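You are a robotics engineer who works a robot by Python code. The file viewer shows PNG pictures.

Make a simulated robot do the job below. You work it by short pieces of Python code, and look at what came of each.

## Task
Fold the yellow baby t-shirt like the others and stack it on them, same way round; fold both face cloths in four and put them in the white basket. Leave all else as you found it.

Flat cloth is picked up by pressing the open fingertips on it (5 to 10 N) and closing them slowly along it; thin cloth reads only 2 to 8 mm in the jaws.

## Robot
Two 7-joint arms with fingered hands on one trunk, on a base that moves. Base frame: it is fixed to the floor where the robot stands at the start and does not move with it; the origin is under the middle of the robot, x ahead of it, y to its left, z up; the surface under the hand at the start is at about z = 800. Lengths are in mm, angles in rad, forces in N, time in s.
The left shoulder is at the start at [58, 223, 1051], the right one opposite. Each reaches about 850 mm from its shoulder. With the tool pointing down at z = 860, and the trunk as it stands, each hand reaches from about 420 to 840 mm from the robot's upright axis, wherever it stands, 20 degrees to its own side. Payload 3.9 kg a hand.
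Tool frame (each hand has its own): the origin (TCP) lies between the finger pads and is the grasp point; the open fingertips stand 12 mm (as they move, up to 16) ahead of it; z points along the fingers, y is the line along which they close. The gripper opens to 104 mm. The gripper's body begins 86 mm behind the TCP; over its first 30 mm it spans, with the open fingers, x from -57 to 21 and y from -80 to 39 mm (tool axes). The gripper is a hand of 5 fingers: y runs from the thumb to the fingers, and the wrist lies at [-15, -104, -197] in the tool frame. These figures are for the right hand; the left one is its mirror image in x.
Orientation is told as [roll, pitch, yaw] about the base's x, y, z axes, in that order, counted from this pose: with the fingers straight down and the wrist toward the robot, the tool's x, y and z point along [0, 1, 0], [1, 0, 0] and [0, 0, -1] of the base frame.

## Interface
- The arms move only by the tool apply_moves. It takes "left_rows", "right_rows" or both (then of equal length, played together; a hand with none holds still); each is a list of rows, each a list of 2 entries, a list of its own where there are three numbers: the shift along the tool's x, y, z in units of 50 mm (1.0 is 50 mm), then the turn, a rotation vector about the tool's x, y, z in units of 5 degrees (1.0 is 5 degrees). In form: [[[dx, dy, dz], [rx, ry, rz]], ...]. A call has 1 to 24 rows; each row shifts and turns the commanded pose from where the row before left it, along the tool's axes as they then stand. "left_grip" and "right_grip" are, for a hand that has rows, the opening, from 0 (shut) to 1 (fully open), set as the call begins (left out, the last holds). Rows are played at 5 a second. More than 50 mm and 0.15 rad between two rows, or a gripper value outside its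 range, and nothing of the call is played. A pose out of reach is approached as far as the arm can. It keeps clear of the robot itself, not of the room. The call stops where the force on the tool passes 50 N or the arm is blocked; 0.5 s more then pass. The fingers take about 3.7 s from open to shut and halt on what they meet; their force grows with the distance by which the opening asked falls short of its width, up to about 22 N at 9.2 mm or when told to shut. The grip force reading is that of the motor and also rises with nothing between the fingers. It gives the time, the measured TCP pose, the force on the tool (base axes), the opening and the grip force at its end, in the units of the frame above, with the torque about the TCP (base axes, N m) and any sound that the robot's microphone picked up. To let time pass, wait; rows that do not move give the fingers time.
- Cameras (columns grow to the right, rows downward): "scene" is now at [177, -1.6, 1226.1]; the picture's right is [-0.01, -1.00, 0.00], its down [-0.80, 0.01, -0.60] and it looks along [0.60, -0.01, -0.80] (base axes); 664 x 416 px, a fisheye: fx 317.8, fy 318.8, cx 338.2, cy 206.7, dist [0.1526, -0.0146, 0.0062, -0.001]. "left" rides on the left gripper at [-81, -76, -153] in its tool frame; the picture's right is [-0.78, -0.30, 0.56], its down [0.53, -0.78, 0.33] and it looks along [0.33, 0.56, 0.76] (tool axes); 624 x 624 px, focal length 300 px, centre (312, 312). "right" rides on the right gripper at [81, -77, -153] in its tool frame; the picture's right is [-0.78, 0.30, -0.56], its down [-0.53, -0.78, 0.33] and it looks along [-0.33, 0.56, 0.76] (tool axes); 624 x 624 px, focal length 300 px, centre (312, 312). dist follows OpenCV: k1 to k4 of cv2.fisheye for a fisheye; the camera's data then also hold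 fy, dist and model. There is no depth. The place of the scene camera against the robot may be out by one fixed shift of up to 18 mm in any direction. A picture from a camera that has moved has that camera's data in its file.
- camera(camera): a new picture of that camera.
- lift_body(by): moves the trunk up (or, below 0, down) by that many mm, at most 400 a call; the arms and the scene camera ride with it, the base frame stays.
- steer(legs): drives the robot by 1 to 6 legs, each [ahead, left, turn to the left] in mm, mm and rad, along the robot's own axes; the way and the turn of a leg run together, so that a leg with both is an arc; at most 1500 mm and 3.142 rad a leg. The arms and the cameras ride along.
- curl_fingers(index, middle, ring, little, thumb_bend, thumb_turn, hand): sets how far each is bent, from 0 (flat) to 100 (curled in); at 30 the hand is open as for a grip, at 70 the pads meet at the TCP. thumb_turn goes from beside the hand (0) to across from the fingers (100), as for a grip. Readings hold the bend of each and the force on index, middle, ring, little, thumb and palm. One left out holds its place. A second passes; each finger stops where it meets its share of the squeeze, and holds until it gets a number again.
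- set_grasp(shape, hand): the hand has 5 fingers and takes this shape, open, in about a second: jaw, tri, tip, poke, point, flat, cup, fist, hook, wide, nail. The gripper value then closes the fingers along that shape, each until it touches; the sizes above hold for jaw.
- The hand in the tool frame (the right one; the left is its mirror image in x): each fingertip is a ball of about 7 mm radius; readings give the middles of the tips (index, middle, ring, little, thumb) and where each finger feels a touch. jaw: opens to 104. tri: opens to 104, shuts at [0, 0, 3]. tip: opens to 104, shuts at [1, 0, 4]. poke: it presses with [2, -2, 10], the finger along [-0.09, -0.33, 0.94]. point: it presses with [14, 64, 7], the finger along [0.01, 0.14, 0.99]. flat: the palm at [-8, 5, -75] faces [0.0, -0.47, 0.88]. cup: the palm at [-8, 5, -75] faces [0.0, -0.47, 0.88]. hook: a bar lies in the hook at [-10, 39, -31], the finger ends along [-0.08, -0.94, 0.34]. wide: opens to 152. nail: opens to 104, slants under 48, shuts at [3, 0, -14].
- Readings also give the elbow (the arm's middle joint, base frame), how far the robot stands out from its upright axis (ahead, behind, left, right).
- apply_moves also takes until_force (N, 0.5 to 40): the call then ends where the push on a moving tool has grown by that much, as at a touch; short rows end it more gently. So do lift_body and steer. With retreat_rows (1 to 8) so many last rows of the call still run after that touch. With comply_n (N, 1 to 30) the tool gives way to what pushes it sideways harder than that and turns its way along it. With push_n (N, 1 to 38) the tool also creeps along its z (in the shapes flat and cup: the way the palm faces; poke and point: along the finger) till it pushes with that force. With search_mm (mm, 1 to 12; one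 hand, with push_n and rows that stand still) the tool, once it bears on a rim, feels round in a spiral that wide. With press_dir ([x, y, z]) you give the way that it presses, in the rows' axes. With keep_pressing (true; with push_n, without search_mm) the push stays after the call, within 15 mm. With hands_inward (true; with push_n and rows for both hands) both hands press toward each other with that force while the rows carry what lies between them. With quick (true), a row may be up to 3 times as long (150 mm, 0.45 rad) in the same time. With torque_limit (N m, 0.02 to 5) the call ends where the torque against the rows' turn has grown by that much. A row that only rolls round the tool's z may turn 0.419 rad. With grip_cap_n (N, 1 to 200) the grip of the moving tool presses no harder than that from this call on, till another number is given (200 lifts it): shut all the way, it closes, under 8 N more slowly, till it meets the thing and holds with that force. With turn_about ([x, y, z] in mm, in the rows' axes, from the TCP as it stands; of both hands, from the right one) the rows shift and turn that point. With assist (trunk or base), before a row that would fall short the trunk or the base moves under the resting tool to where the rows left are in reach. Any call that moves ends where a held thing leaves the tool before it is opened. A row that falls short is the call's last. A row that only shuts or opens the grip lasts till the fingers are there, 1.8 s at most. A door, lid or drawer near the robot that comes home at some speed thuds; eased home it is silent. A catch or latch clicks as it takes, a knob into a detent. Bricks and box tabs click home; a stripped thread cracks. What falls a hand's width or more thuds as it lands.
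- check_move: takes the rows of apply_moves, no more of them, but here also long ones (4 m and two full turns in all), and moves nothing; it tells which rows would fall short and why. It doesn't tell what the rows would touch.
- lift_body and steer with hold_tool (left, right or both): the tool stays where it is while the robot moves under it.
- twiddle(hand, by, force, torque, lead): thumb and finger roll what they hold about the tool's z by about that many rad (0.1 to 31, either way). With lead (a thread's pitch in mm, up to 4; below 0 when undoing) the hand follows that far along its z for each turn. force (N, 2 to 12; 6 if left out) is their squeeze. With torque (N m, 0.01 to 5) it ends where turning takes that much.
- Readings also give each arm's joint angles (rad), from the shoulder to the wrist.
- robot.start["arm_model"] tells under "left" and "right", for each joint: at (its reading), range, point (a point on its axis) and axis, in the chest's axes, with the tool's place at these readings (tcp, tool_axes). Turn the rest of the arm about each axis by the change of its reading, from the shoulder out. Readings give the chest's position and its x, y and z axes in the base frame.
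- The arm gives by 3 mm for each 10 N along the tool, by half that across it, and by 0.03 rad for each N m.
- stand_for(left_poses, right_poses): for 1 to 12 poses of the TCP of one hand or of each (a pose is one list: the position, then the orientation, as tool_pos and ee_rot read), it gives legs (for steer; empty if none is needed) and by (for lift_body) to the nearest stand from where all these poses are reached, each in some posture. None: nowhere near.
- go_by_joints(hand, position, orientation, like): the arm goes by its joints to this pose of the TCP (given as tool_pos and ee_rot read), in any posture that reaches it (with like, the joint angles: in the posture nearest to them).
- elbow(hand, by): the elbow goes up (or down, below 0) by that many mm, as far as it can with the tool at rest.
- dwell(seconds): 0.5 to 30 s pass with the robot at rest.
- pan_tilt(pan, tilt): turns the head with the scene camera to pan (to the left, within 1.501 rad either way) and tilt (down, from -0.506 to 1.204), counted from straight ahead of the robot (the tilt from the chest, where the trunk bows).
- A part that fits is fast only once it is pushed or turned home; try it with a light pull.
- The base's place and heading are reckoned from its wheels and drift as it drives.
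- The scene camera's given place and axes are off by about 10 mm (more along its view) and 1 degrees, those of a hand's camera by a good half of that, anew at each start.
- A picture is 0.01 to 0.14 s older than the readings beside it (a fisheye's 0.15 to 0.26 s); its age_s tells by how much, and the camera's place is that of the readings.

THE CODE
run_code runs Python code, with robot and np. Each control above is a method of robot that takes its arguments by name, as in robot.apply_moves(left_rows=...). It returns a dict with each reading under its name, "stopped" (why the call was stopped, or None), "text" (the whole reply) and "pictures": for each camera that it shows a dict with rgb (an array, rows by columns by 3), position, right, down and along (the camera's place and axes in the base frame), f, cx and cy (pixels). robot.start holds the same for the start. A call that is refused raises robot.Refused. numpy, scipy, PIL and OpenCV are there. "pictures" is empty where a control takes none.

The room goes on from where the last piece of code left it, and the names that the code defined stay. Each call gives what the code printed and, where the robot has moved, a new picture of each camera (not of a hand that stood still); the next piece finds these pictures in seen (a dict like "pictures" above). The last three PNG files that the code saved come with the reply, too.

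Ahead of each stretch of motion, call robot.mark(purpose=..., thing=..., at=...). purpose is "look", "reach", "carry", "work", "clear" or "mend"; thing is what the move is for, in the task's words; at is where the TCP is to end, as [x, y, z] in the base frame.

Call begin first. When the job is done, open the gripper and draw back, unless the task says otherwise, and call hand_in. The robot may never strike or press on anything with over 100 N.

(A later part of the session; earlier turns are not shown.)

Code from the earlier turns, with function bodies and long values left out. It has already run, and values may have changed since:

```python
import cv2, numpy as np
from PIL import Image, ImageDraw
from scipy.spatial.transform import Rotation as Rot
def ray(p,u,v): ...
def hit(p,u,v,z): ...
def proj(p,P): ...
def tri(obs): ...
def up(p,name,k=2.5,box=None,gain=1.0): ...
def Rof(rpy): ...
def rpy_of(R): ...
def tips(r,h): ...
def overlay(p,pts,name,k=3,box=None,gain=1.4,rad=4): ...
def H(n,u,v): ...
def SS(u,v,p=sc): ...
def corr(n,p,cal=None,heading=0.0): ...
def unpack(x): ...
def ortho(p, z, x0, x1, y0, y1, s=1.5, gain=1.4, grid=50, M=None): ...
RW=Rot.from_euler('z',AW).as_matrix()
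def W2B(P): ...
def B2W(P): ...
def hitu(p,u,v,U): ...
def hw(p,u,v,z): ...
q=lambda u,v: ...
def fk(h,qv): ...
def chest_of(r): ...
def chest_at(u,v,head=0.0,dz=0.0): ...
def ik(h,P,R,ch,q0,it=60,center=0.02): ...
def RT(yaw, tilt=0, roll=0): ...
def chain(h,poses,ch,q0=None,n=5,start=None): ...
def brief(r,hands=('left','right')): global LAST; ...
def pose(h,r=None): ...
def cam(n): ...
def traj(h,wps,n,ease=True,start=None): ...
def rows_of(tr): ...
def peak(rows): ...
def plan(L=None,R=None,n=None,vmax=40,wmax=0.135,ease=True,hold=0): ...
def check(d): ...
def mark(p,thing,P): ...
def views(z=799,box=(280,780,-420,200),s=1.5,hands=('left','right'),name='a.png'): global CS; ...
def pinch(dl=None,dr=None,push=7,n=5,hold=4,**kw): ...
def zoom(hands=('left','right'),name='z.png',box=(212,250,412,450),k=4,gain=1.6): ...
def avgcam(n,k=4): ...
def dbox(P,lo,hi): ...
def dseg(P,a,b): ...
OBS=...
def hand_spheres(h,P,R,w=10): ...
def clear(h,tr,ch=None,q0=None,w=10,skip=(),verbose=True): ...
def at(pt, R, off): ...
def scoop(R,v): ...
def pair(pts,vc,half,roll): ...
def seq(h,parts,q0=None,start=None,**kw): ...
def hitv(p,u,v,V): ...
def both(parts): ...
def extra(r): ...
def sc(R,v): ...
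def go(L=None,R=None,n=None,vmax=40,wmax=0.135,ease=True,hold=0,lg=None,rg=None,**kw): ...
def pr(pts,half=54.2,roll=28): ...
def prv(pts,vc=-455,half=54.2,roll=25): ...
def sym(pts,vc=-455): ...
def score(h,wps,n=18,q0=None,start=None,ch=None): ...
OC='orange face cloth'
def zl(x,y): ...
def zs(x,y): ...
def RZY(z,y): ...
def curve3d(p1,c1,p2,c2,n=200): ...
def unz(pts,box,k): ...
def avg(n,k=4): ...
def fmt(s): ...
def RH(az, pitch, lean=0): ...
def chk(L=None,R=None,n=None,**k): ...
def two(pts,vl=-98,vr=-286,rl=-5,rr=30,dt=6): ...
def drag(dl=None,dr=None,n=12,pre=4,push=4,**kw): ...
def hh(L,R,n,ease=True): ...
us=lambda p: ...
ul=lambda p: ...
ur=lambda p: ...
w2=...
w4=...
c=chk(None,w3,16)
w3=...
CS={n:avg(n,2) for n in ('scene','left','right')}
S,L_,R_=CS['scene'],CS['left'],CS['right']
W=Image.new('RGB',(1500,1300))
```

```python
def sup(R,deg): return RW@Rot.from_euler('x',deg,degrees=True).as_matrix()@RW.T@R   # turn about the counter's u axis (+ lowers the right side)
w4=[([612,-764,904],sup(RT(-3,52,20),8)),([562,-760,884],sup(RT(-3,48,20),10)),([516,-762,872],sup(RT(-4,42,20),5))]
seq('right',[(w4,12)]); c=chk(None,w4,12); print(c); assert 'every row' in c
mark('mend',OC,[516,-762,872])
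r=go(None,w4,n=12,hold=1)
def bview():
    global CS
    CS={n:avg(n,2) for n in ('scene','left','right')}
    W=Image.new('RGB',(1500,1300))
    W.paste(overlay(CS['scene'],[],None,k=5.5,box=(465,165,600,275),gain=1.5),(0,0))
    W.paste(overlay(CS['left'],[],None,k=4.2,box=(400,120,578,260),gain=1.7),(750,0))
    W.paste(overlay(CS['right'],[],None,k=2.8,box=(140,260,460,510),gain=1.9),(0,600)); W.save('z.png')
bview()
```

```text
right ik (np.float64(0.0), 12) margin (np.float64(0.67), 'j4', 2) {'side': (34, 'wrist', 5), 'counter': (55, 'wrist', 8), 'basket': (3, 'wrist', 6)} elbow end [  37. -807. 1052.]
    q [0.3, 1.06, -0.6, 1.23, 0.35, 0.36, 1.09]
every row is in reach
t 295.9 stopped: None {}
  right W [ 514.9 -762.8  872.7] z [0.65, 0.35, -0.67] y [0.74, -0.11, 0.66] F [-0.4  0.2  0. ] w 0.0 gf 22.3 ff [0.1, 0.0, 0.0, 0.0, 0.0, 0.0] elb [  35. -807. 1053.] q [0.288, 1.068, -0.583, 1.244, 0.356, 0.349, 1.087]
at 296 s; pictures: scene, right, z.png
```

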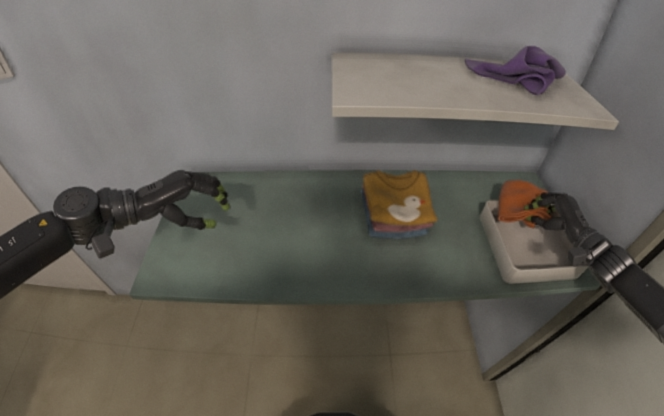

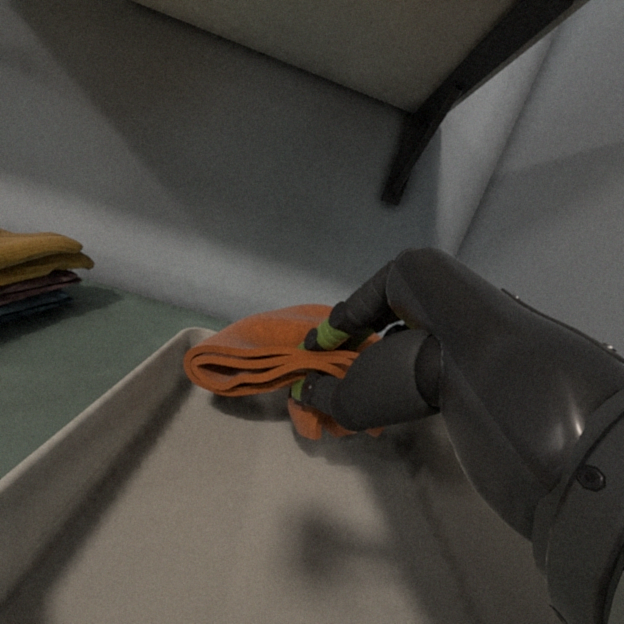

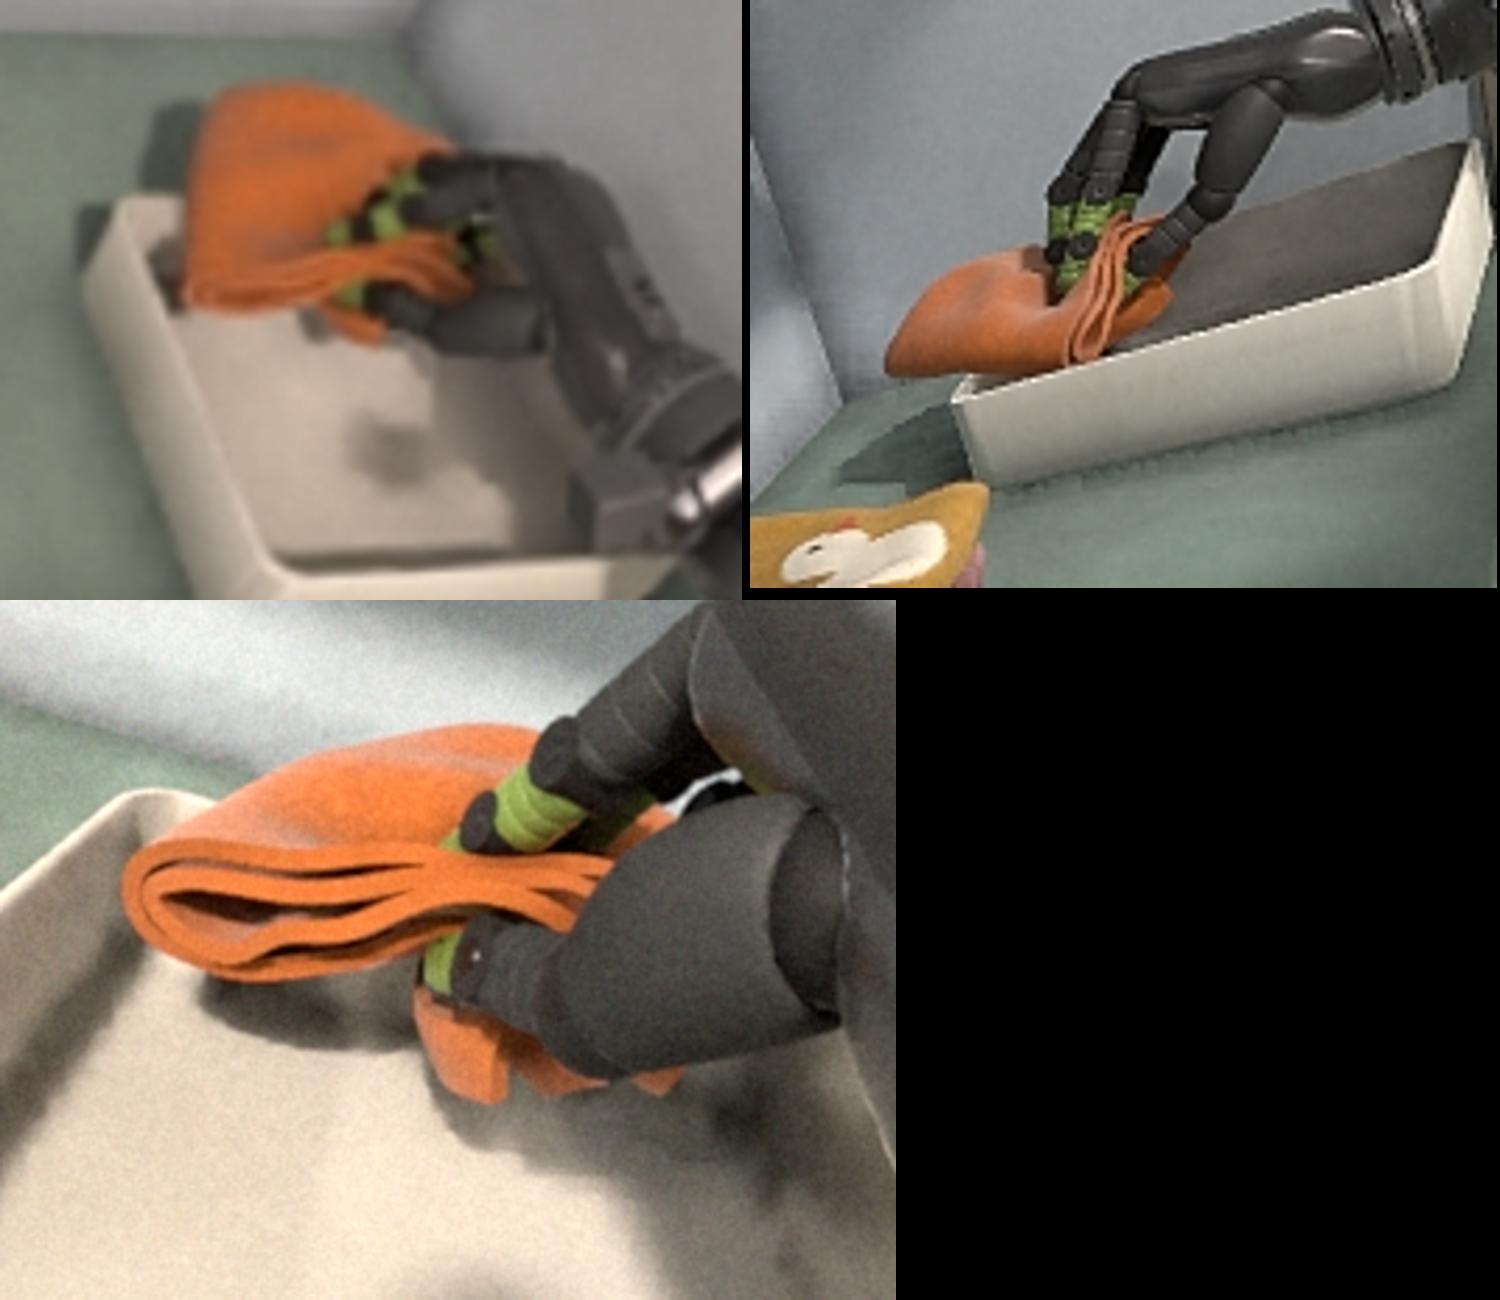

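```python
S=CS['scene']
print([hw(S,*p,855).round() for p in unz([(120,197),(280,572)],(465,165),5.5)])
w5=[([512,-760,915],RT(-6,40,21)),([480,-745,975],RT(-6,22,22)),([440,-735,990],RT(-6,0,24))]
seq('right',[(w5,14)]); print(fmt(score('right',w5))); c=chk(None,w5,14); print(c)
```

```text
[array([ 564., -673.,  855.]), array([ 371., -674.,  855.])]
right ik (np.float64(15.2), 14) margin (np.float64(0.0), 'j3', 8) {'shelf': (38, 'knuck', 11), 'side': (22, 'elbow', 6), 'basket': (35, 'cuff', 0)} elbow end [  41. -844. 1250.]
    q [2.32, 1.37, -2.57, 1.59, -1.06, 0.56, 3.0]
([9.4, 1.05, 0.0, 15.2], [2.32, 1.37, -2.57, 1.59, -1.06, 0.56, 3.0])
every row is in reach
at 296 s; pictures: scene
```

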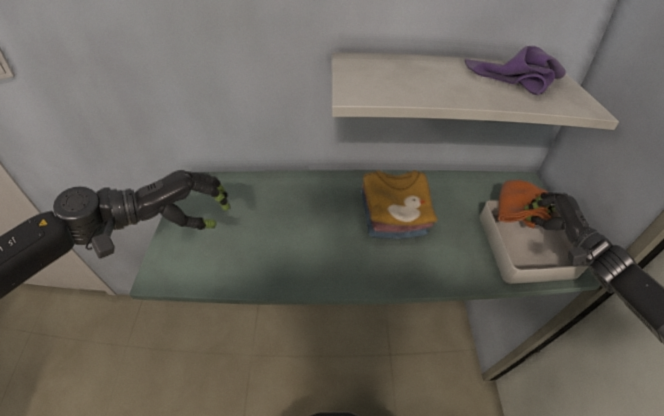

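```python
mark('mend',OC,[440,-735,990])
r=go(None,w5,n=14,hold=2)
CS={n:avg(n,2) for n in ('scene','left','right')}
W=Image.new('RGB',(1500,1300))
W.paste(overlay(CS['scene'],[],None,k=5,box=(490,150,640,270),gain=1.5),(0,0))
W.paste(overlay(CS['left'],[],None,k=4.2,box=(420,80,598,240),gain=1.7),(750,0))
W.paste(overlay(CS['right'],[],None,k=2.8,box=(140,300,460,550),gain=1.9),(0,600)); W.save('z.png')
```

```text
t 301.6 stopped: None {}
  right W [ 440.4 -734.4  989.2] z [0.04, 0.41, -0.91] y [0.99, -0.1, 0.0] F [-0.  -0.1 -0.4] w 0.0 gf 22.3 ff [0.0, 0.0, 0.0, 0.1, 0.0, 0.0] elb [ 155. -658.  970.] q [0.613, 0.379, 0.607, 1.642, -2.512, 1.874, 3.011]
at 302 s; pictures: scene, right, z.png
```

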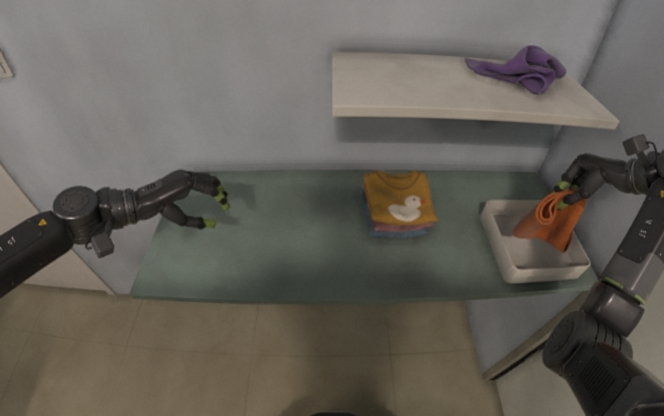

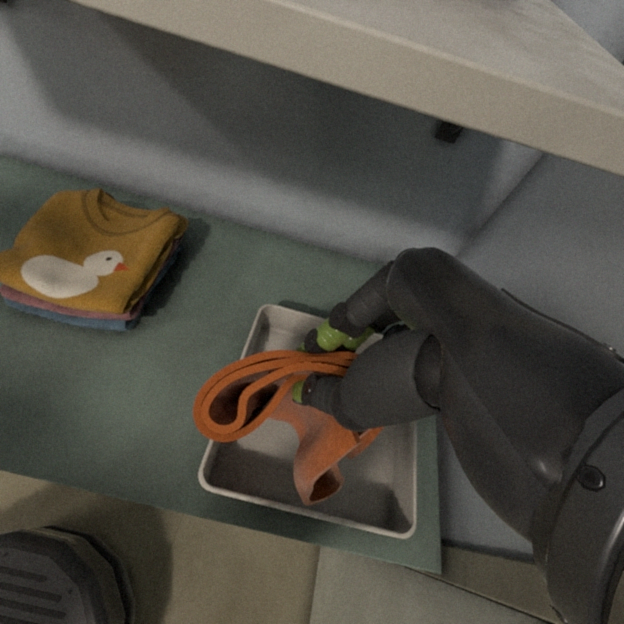

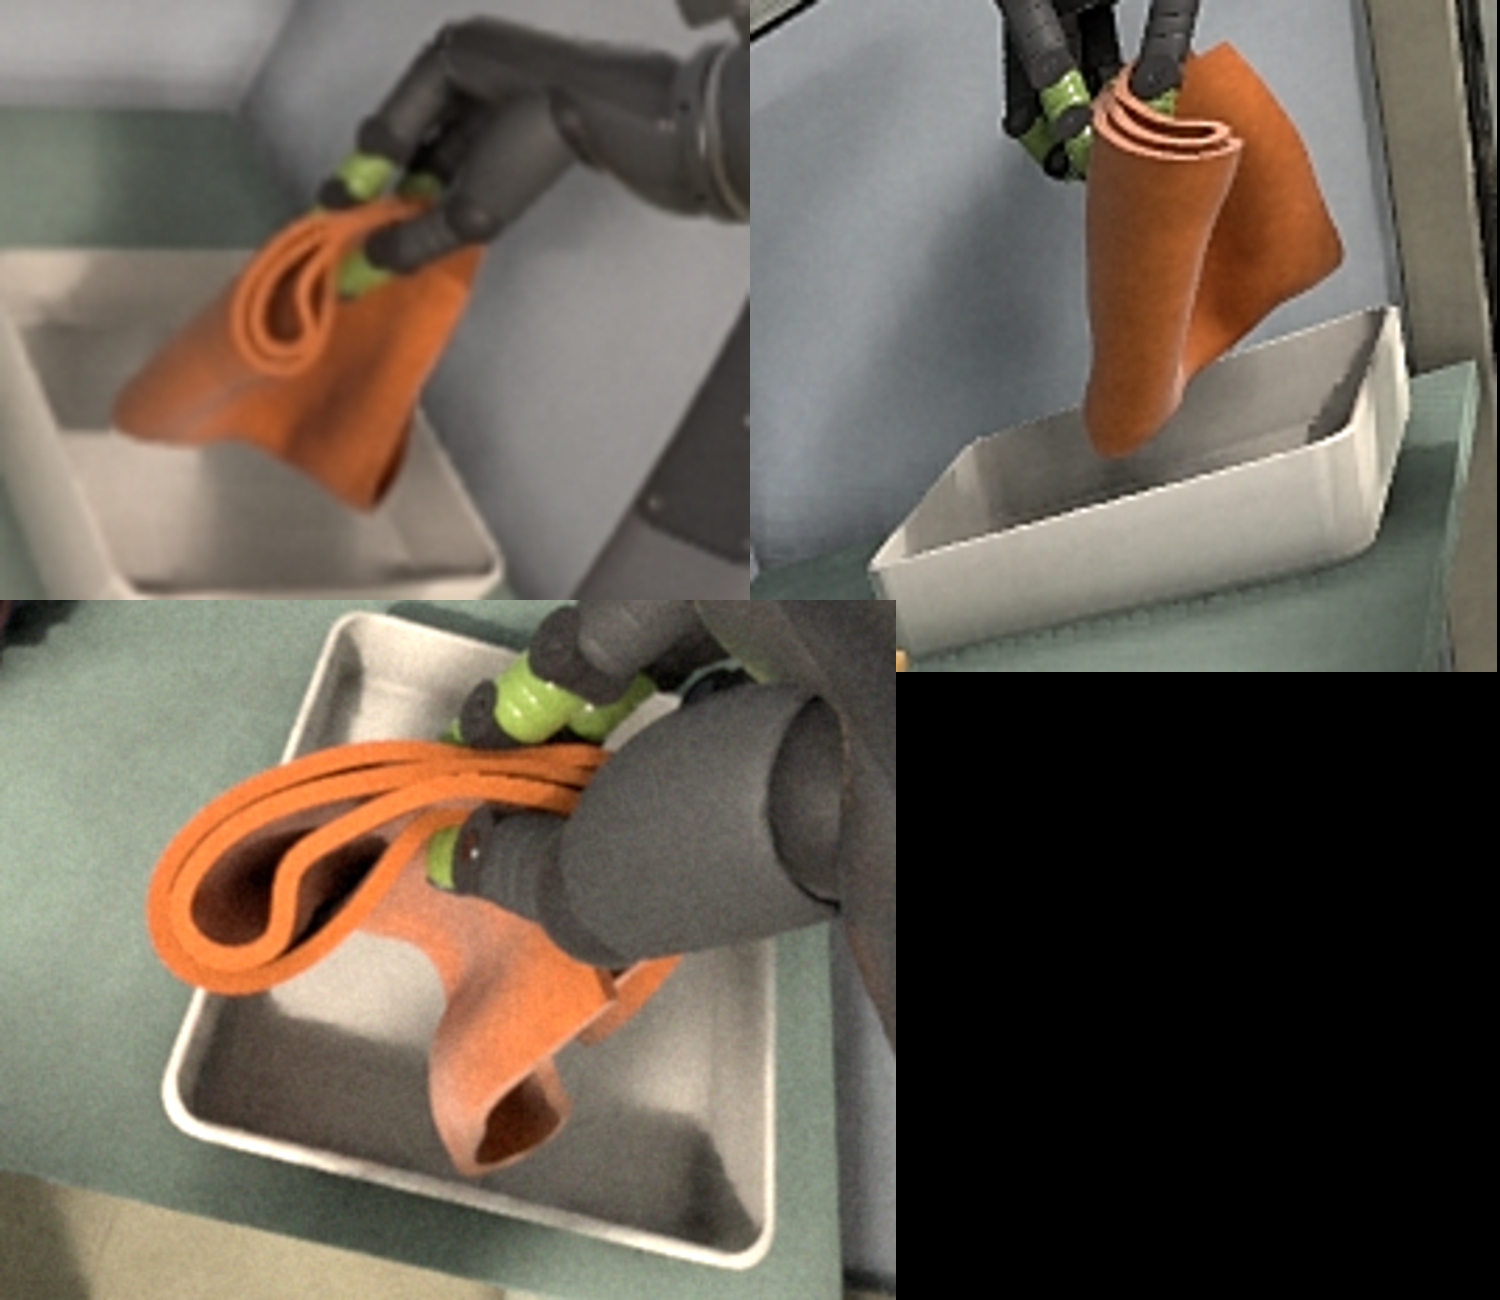

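```python
S,L_,R_=CS['scene'],CS['left'],CS['right']
us=lambda p: unz([p],(490,150),5)[0]
ul=lambda p: unz([(p[0]-750,p[1])],(420,80),4.2)[0]
ur=lambda p: unz([(p[0],p[1]-600)],(140,300),2.8)[0]
for nm,o in [('spine far',[(S,*us((118,425))),(L_,*ul((1112,455)))]),('leaf corner',[(S,*us((372,510))),(L_,*ul((1342,262))),(R_,*ur((468,1175)))]),('spine near',[(S,*us((275,372))),(L_,*ul((1240,145))),(R_,*ur((215,990)))])]:
    X,e=tri(o); print(nm,B2W(X).round(),np.round(e,1))
print('rim',[hw(R_,*ur(p),855).round() for p in [(350,615),(168,1115),(765,1262)]])
OBS['basket']=lambda P,d=-27:min(dbox(P,(394+d,-869,800),(400+d,-670,856)),dbox(P,(590+d,-869,800),(596+d,-670,856)),dbox(P,(394+d,-676,800),(596+d,-670,856)),dbox(P,(394+d,-869,800),(596+d,-863,856)))
w6=[([440,-765,950],RT(-6,0,24)),([446,-768,918],RT(-6,-2,24)),([480,-768,882],RT(-6,-5,24)),([522,-768,846],RT(-6,-8,24))]
seq('right',[(w6,12)]); print(chk(None,w6,12))
```

```text
spine far [ 452. -691.  871.] [5.1 5.1]
leaf corner [ 374. -760.  907.] [1.6 3.1 1.7]
spine near [ 391. -689.  974.] [3.1 3.2 2.1]
rim [array([ 560., -675.,  855.]), array([ 370., -675.,  855.]), array([ 370., -866.,  855.])]
right ik (np.float64(0.0), 12) margin (np.float64(0.03), 'j7', 0) {'shelf': (41, 'knuck', 0), 'side': (19, 'wrist', 12), 'basket': (9, 'pip', 12)} elbow end [ 190. -674. 1012.]
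    q [0.79, 0.44, 0.47, 0.84, -2.62, 1.42, 2.77]
every row is in reach
at 302 s; pictures: scene
```

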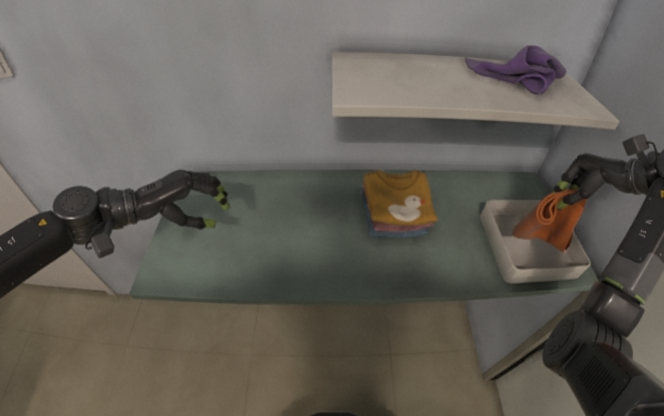

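```python
w6=[([448,-762,955],RT(-6,-2,24)),([454,-767,926],RT(-6,-5,24)),([474,-768,911],RT(-6,-6,24)),([500,-768,884],RT(-6,-7,24)),([524,-768,846],RT(-6,-9,24))]
seq('right',[(w6,14)]); c=chk(None,w6,14); print(c); assert 'every row' in c
mark('mend',OC,[524,-768,846])
r=go(None,w6,n=15,hold=1)
def bview():
    global CS
    CS={n:avg(n,2) for n in ('scene','right')}
    W=Image.new('RGB',(1500,760))
    W.paste(overlay(CS['scene'],[],None,k=5.5,box=(465,165,600,300),gain=1.5),(0,0))
    W.paste(overlay(CS['right'],[],None,k=2.2,box=(110,280,450,624),gain=1.9),(750,0)); W.save('z.png')
bview()
```

```text
right ik (np.float64(0.0), 14) margin (np.float64(0.03), 'j7', 0) {'shelf': (37, 'wrist', 12), 'side': (19, 'wrist', 14), 'basket': (8, 'pip', 14)} elbow end [ 193. -677. 1018.]
    q [0.81, 0.45, 0.44, 0.8, -2.61, 1.41, 2.78]
every row is in reach
t 305.7 stopped: None {}
  right W [ 524.  -768.4  846.1] z [-0.1, 0.41, -0.9] y [0.98, -0.1, -0.16] F [-0.3 -0.4  0.7] w 0.0 gf 21.5 ff [0.0, 0.5, 0.1, 0.0, 0.1, 0.0] elb [ 192. -678. 1016.] q [0.801, 0.454, 0.435, 0.824, -2.609, 1.421, 2.791]
at 306 s; pictures: scene, right, z.png
```

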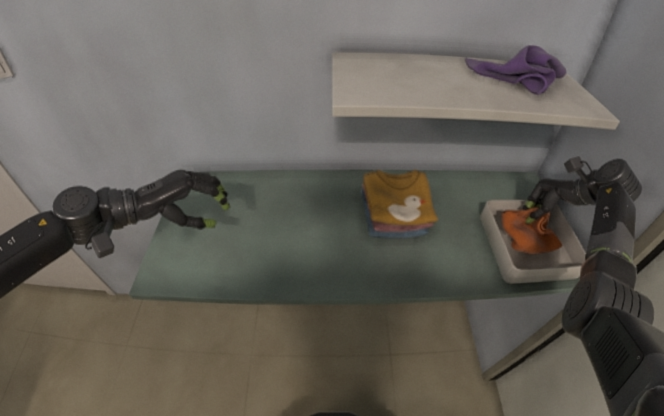

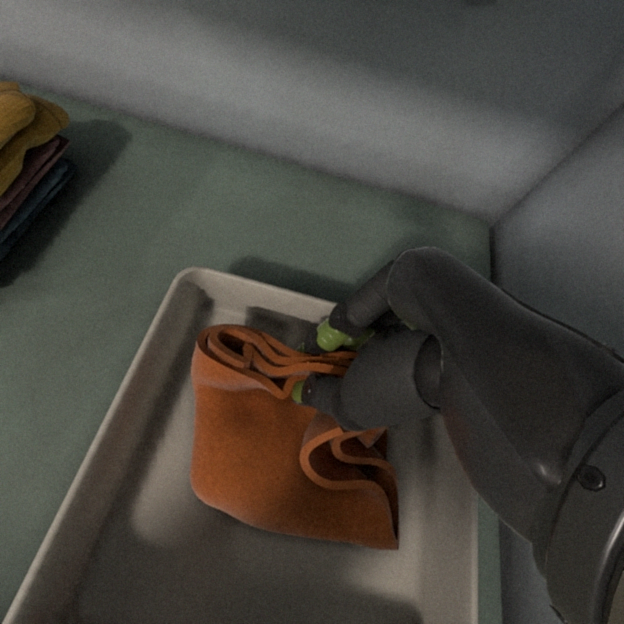

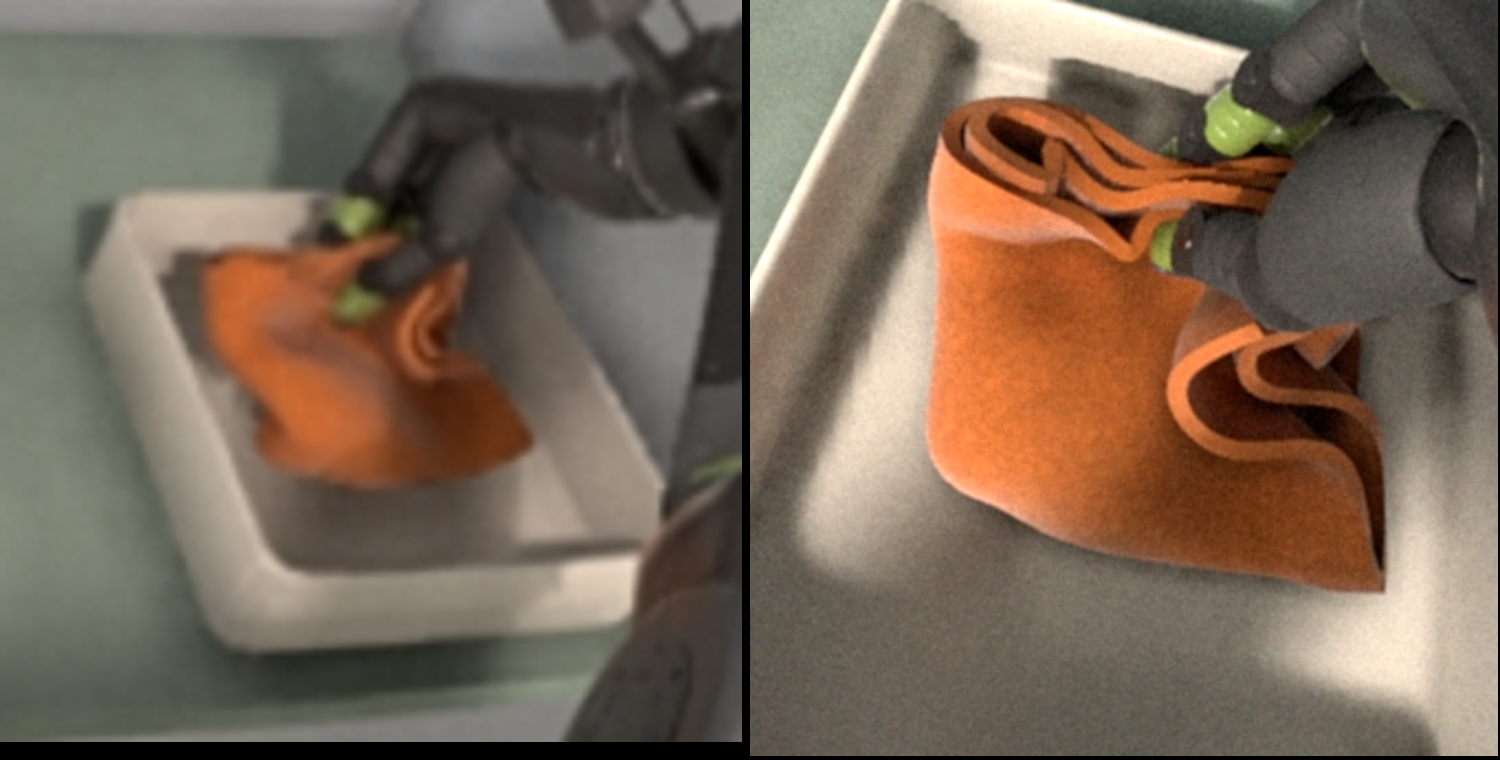

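```python
print([hw(CS['right'],*p,815).round() for p in [(398,548),(194,490)]], hw(CS['right'],186,272,855).round())
w7=[([540,-768,843],RT(-6,-9,24))]
w8=[([540,-768,845],RT(-6,-8,24),.3),([538,-766,872],RT(-6,3,24),.55),([522,-760,912],RT(-6,14,23),.8),([490,-748,945],RT(-6,22,22),1)]
seq('right',[(w7,3),(w8,14)],skip=('basket',))
mark('mend','white basket',[540,-768,843])
r=go(None,w7,n=4)
c=chk(None,w8,15,ease=False); print(c); assert 'every row' in c
mark('clear',OC,[490,-748,945])
r=go(None,w8,n=15,ease=False,rg=28)
bview()
S=CS['scene']; ortho(S,855,340,640,-920,-620,s=2.5,M=W2B).save('a.png')
```

```text
[array([ 438., -846.,  815.]), array([ 442., -719.,  815.])] [ 559. -677.  855.]
right ik (np.float64(0.0), 3) margin (np.float64(0.21), 'j7', 0) {'shelf': (31, 'wrist', 3), 'brk': (52, 'wrist', 3), 'side': (19, 'wrist', 3), 'counter': (58, 'thb2', 3)} elbow end [ 205. -682. 1037.]
    q [0.88, 0.47, 0.38, 0.66, -2.59, 1.34, 2.76]
right ik (np.float64(0.0), 14) margin (np.float64(0.24), 'j7', 4) {'shelf': (31, 'wrist', 0), 'brk': (52, 'wrist', 0), 'side': (19, 'wrist', 4), 'counter': (58, 'thb2', 1)} elbow end [ 122. -630.  936.]
    q [0.47, 0.29, 0.68, 1.57, -2.36, 1.39, 2.7]
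t 306.9 stopped: None {}
  right W [ 540.7 -768.9  845.2] z [-0.09, 0.42, -0.9] y [0.98, -0.1, -0.15] F [-1.7  0.2  4.3] w 0.0 gf 21.8 ff [0.1, 4.4, 0.0, 0.0, 0.0, 0.0] elb [ 206. -680. 1035.] q [0.88, 0.466, 0.41, 0.682, -2.616, 1.354, 2.759]
every row is in reach
t 311.0 stopped: None {}
  right W [ 489.4 -747.6  943.6] z [0.38, 0.34, -0.86] y [0.92, -0.1, 0.37] F [-0.3  0.1 -0.5] w 27.5 gf 0.0 ff [0.0, 0.0, 0.1, 0.0, 0.0, 0.1] elb [ 114. -640.  935.] q [0.438, 0.318, 0.648, 1.576, -2.323, 1.365, 2.74]
at 311 s; pictures: scene, right, z.png, a.png
```

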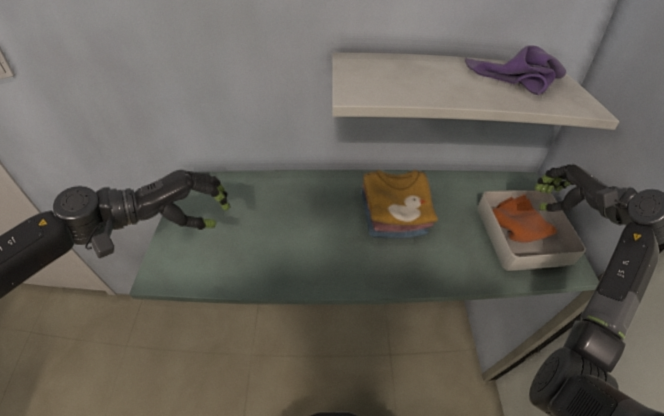

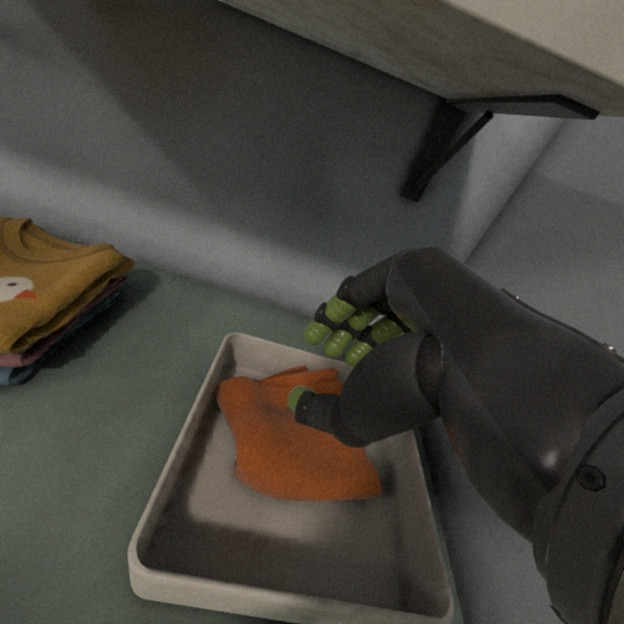

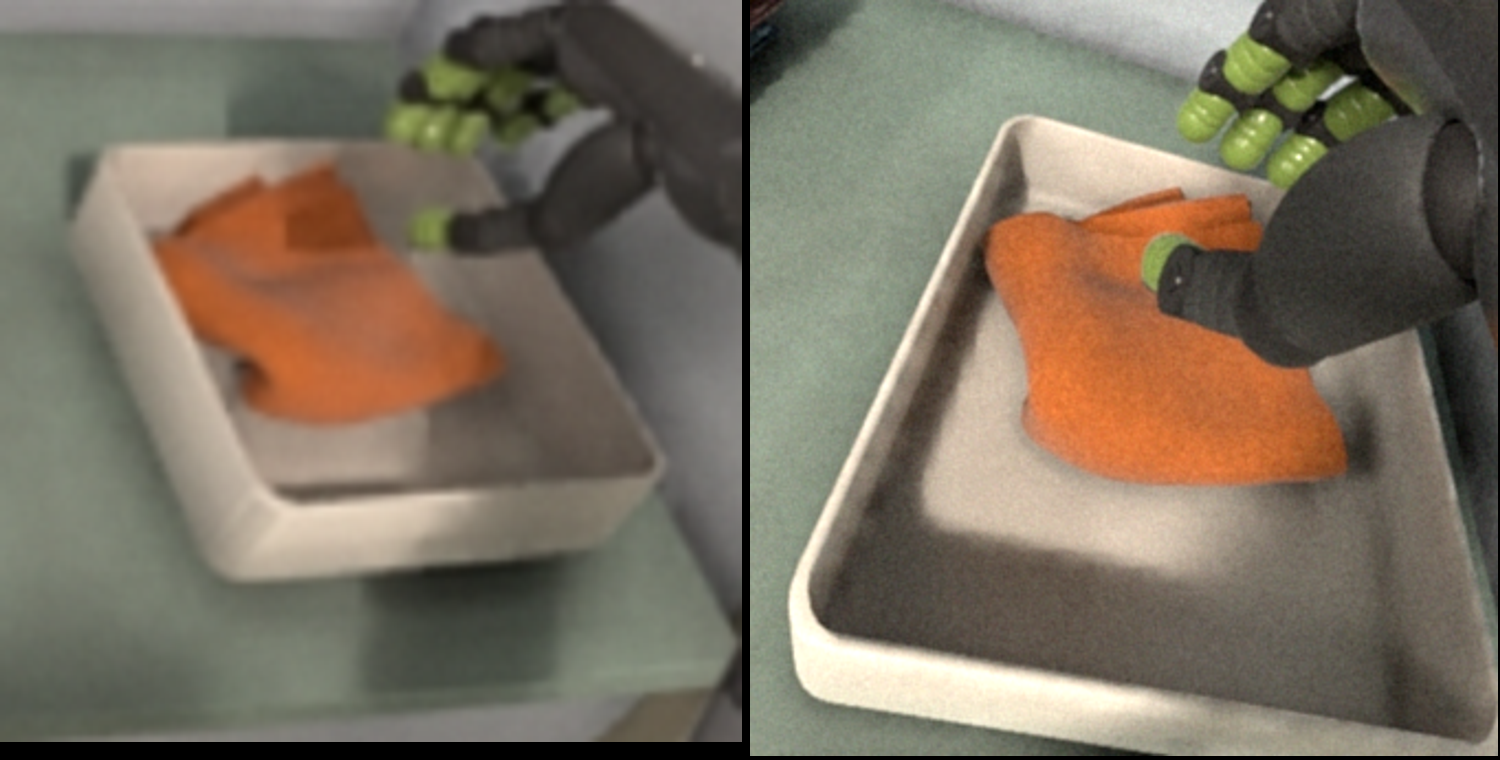

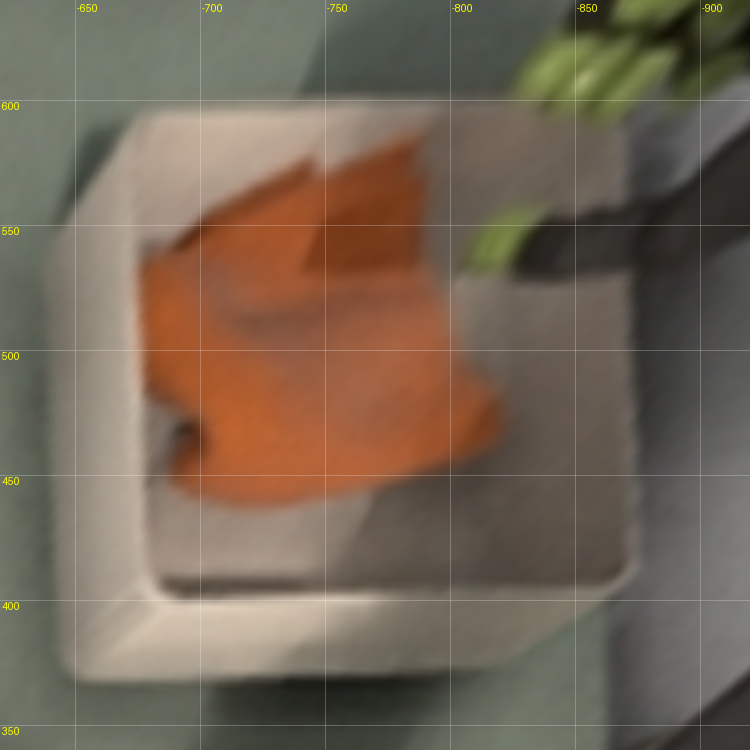

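```python
CS={n:avg(n,5) for n in ('scene','right','left')}
ims=[ortho(CS[n],822,400,640,-890,-650,s=3,M=W2B) for n in ('scene','right')]
W=Image.new('RGB',(1440,720)); W.paste(ims[0],(0,0)); W.paste(ims[1],(720,0)); W.save('a.png')
W=Image.new('RGB',(1500,800))
W.paste(overlay(CS['right'],[],None,k=4.3,box=(205,345,395,525),gain=2.0),(0,0))
W.paste(overlay(CS['left'],[],None,k=5.2,box=(430,130,560,250),gain=1.8),(820,0)); W.save('z.png')
```

```text
at 311 s; pictures: a.png, z.png
```

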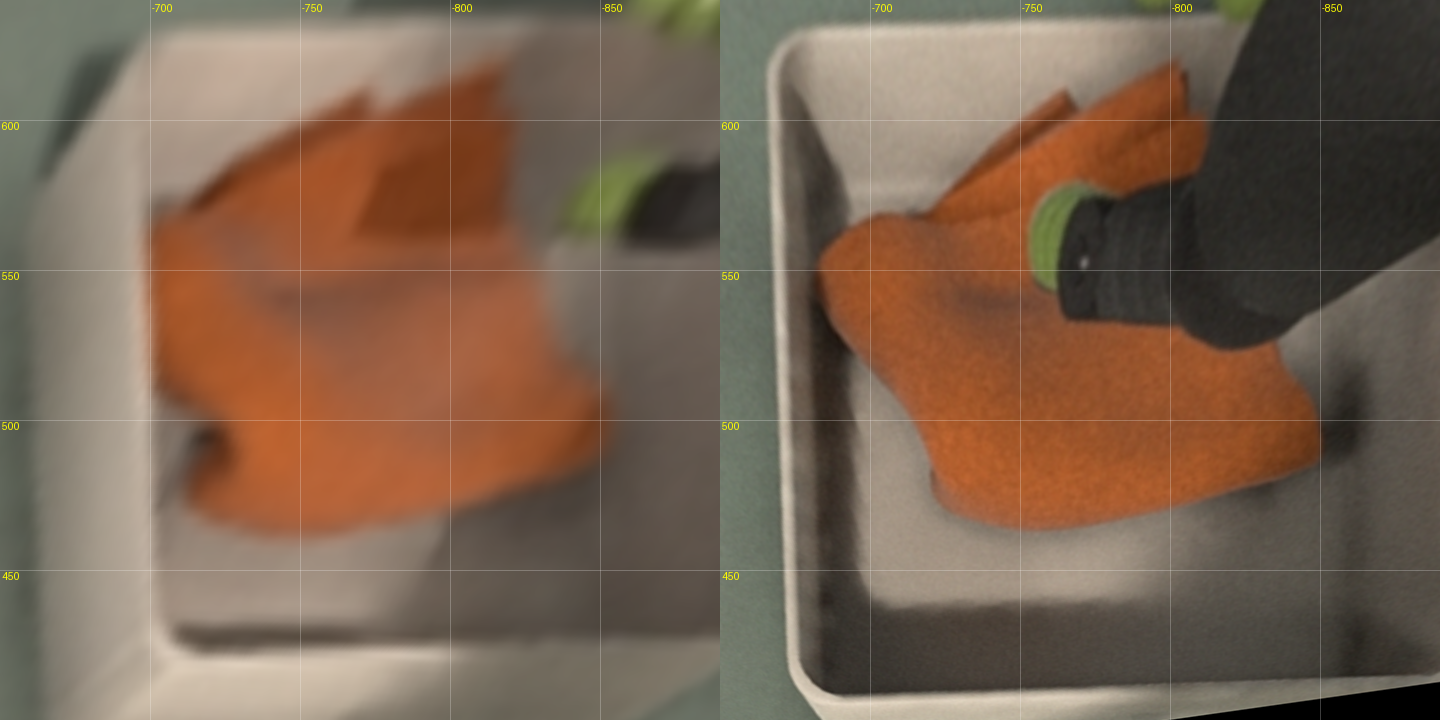

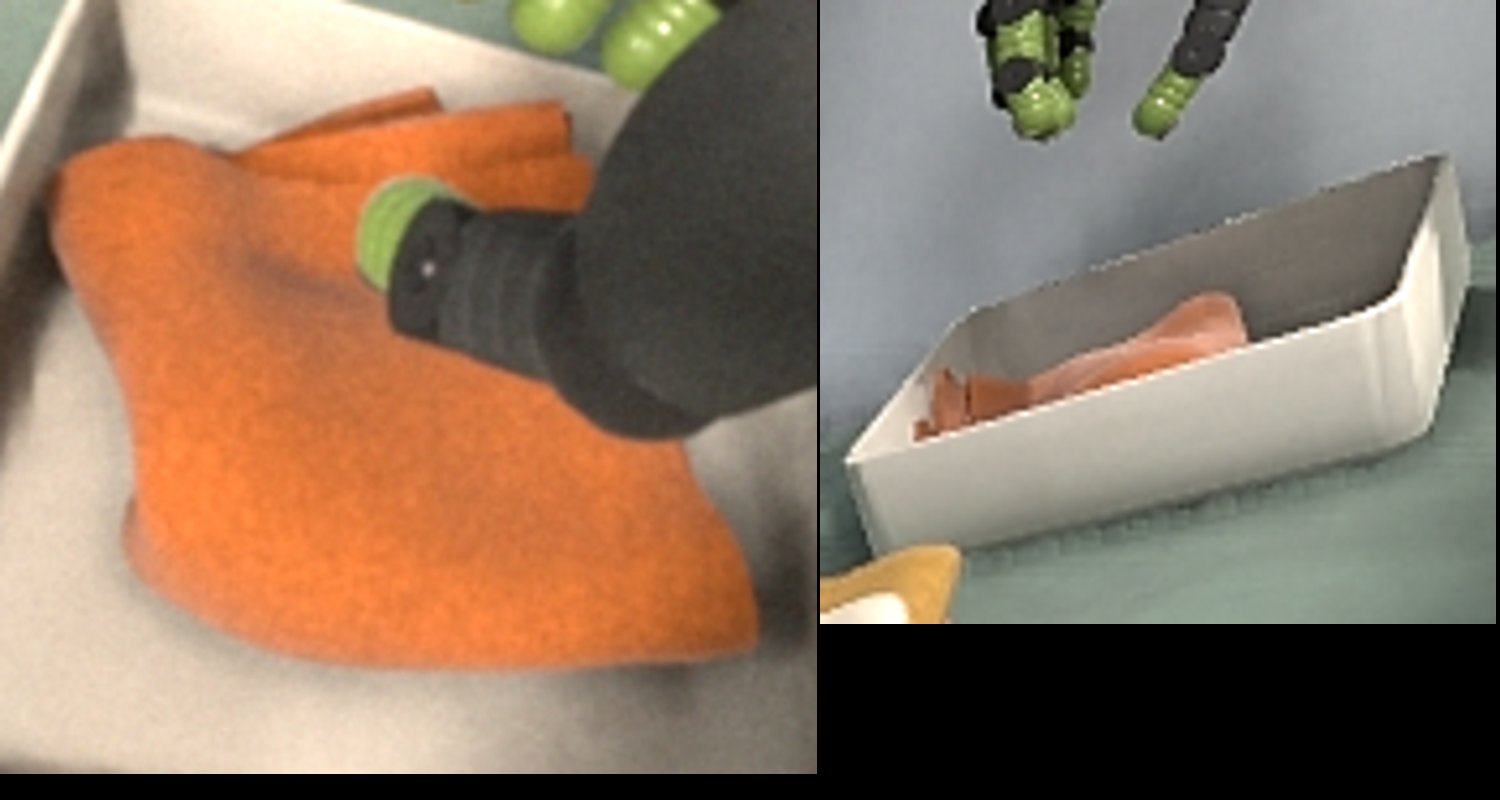

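```python
S,L_,R_=CS['scene'],CS['left'],CS['right']
ul=lambda p: unz([(p[0]-820,p[1])],(430,130),5.2)[0]
ur=lambda p: unz([p],(205,345),4.3)[0]
so=lambda u,v: proj(S,W2B([u,v,822]))
for nm,o in [('near right top',[(L_,*ul((1215,297))),(R_,*ur((735,620)))]),('c bottom',[(L_,*ul((920,423))),(R_,*ur((430,90))),(S,*so(610,-773))]),('c mid',[(L_,*ul((947,372))),(R_,*ur((560,103))),(S,*so(620,-816))]),('c top',[(L_,*ul((975,375))),(R_,*ur((588,158)))]),('NR',[(S,*so(497,-854)),(R_,*ur((757,630)))]),('NL',[(S,*so(478,-712)),(R_,*ur((125,545)))])]:
    X,e=tri(o); print(nm,B2W(X).round(),np.round(e,1))
print(B2W(R_['position']))
overlay(S,[],'s.png',k=12,box=(485,185,575,260),gain=1.7)
```

```text
near right top [ 488. -838.  837.] [4.5 4.5]
c bottom [ 594. -760.  840.] [3.5 2.4 2. ]
c mid [ 590. -791.  852.] [1.9 2.1 2.1]
c top [ 582. -803.  845.] [1.6 1.6]
NR [ 485. -843.  834.] [2.3 2.3]
NL [ 483. -721.  810.] [3.3 3.3]
[ 358.8 -717.3 1074.2]
at 311 s; pictures: s.png
```

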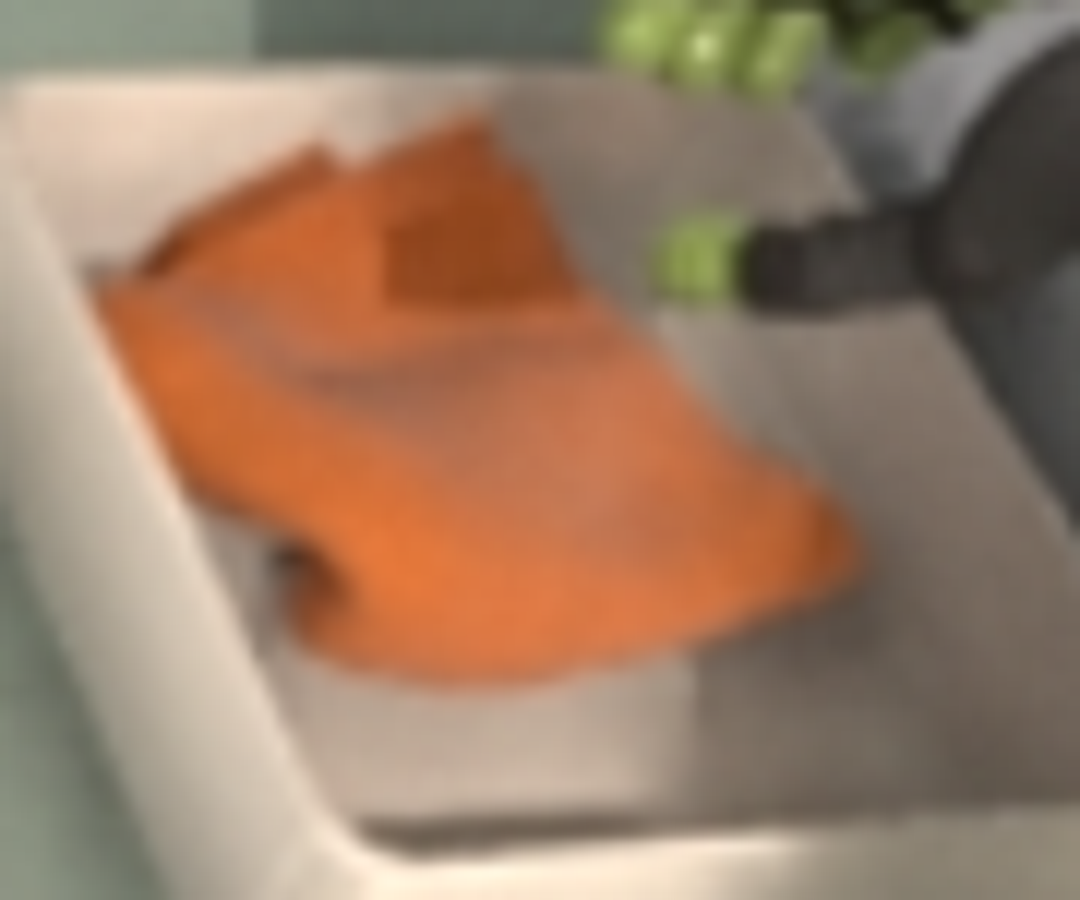

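```python
OBS['basket']=lambda P,d=5:min(dbox(P,(394+d,-872,800),(400+d,-672,856)),dbox(P,(590+d,-872,800),(596+d,-672,856)),dbox(P,(394+d,-679,800),(596+d,-672,856)),dbox(P,(394+d,-872,800),(596+d,-866,856)))
RG=RT(-20,28,-5)
w=[([490,-790,915],RT(-14,26,6)),([492,-808,872],RG)]
seq('right',[(w,8),([([490,-808,828],RG)],4),([([508,-814,833],RG)],4)]); c=chk(None,w,8); print(c); assert 'every row' in c
mark('mend',OC,[492,-808,872])
r=go(None,w,n=8,rg=42)
bview()
ortho(CS['right'],825,400,640,-890,-650,s=3,M=W2B).save('a.png')
```

```text
right ik (np.float64(16.9), 8) margin (np.float64(0.0), 'j5', 7) {'side': (53, 'wrist', 0), 'basket': (44, 'thb', 8)} elbow end [  90. -567.  905.]
    q [0.33, 0.09, 0.63, 1.64, -2.86, 0.84, 2.74]
right ik (np.float64(16.9), 0) margin (np.float64(0.0), 'j5', 0) {'counter': (29, 'thb2', 4), 'basket': (9, 'thb', 4)} elbow end [ 137. -500.  926.]
    q [0.51, -0.13, 0.97, 1.54, -2.86, 0.78, 2.25]
right ik (np.float64(9.0), 4) margin (np.float64(0.0), 'j5', 0) {'counter': (29, 'thb2', 0), 'basket': (9, 'thb', 0)} elbow end [ 137. -521.  925.]
    q [0.5, -0.06, 0.89, 1.47, -2.86, 0.75, 2.35]
right hand would fall short: row 8 (row 8: joint 5, 7 at its end (1 is at the shoulder); short by 9.0 mm and 0.052 rad; another posture of the arm reaches the last pose; with assist the robot looks for a place from which the rows are in reach)
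Traceback (most recent call last):
  File "code125", line 4, in <module>
    seq('right',[(w,8),([([490,-808,828],RG)],4),([([508,-814,833],RG)],4)]); c=chk(None,w,8); print(c); assert 'every row' in c
                                                                                                                ^^^^^^^^^^^^^^^^
AssertionError
at 311 s; pictures: scene
```

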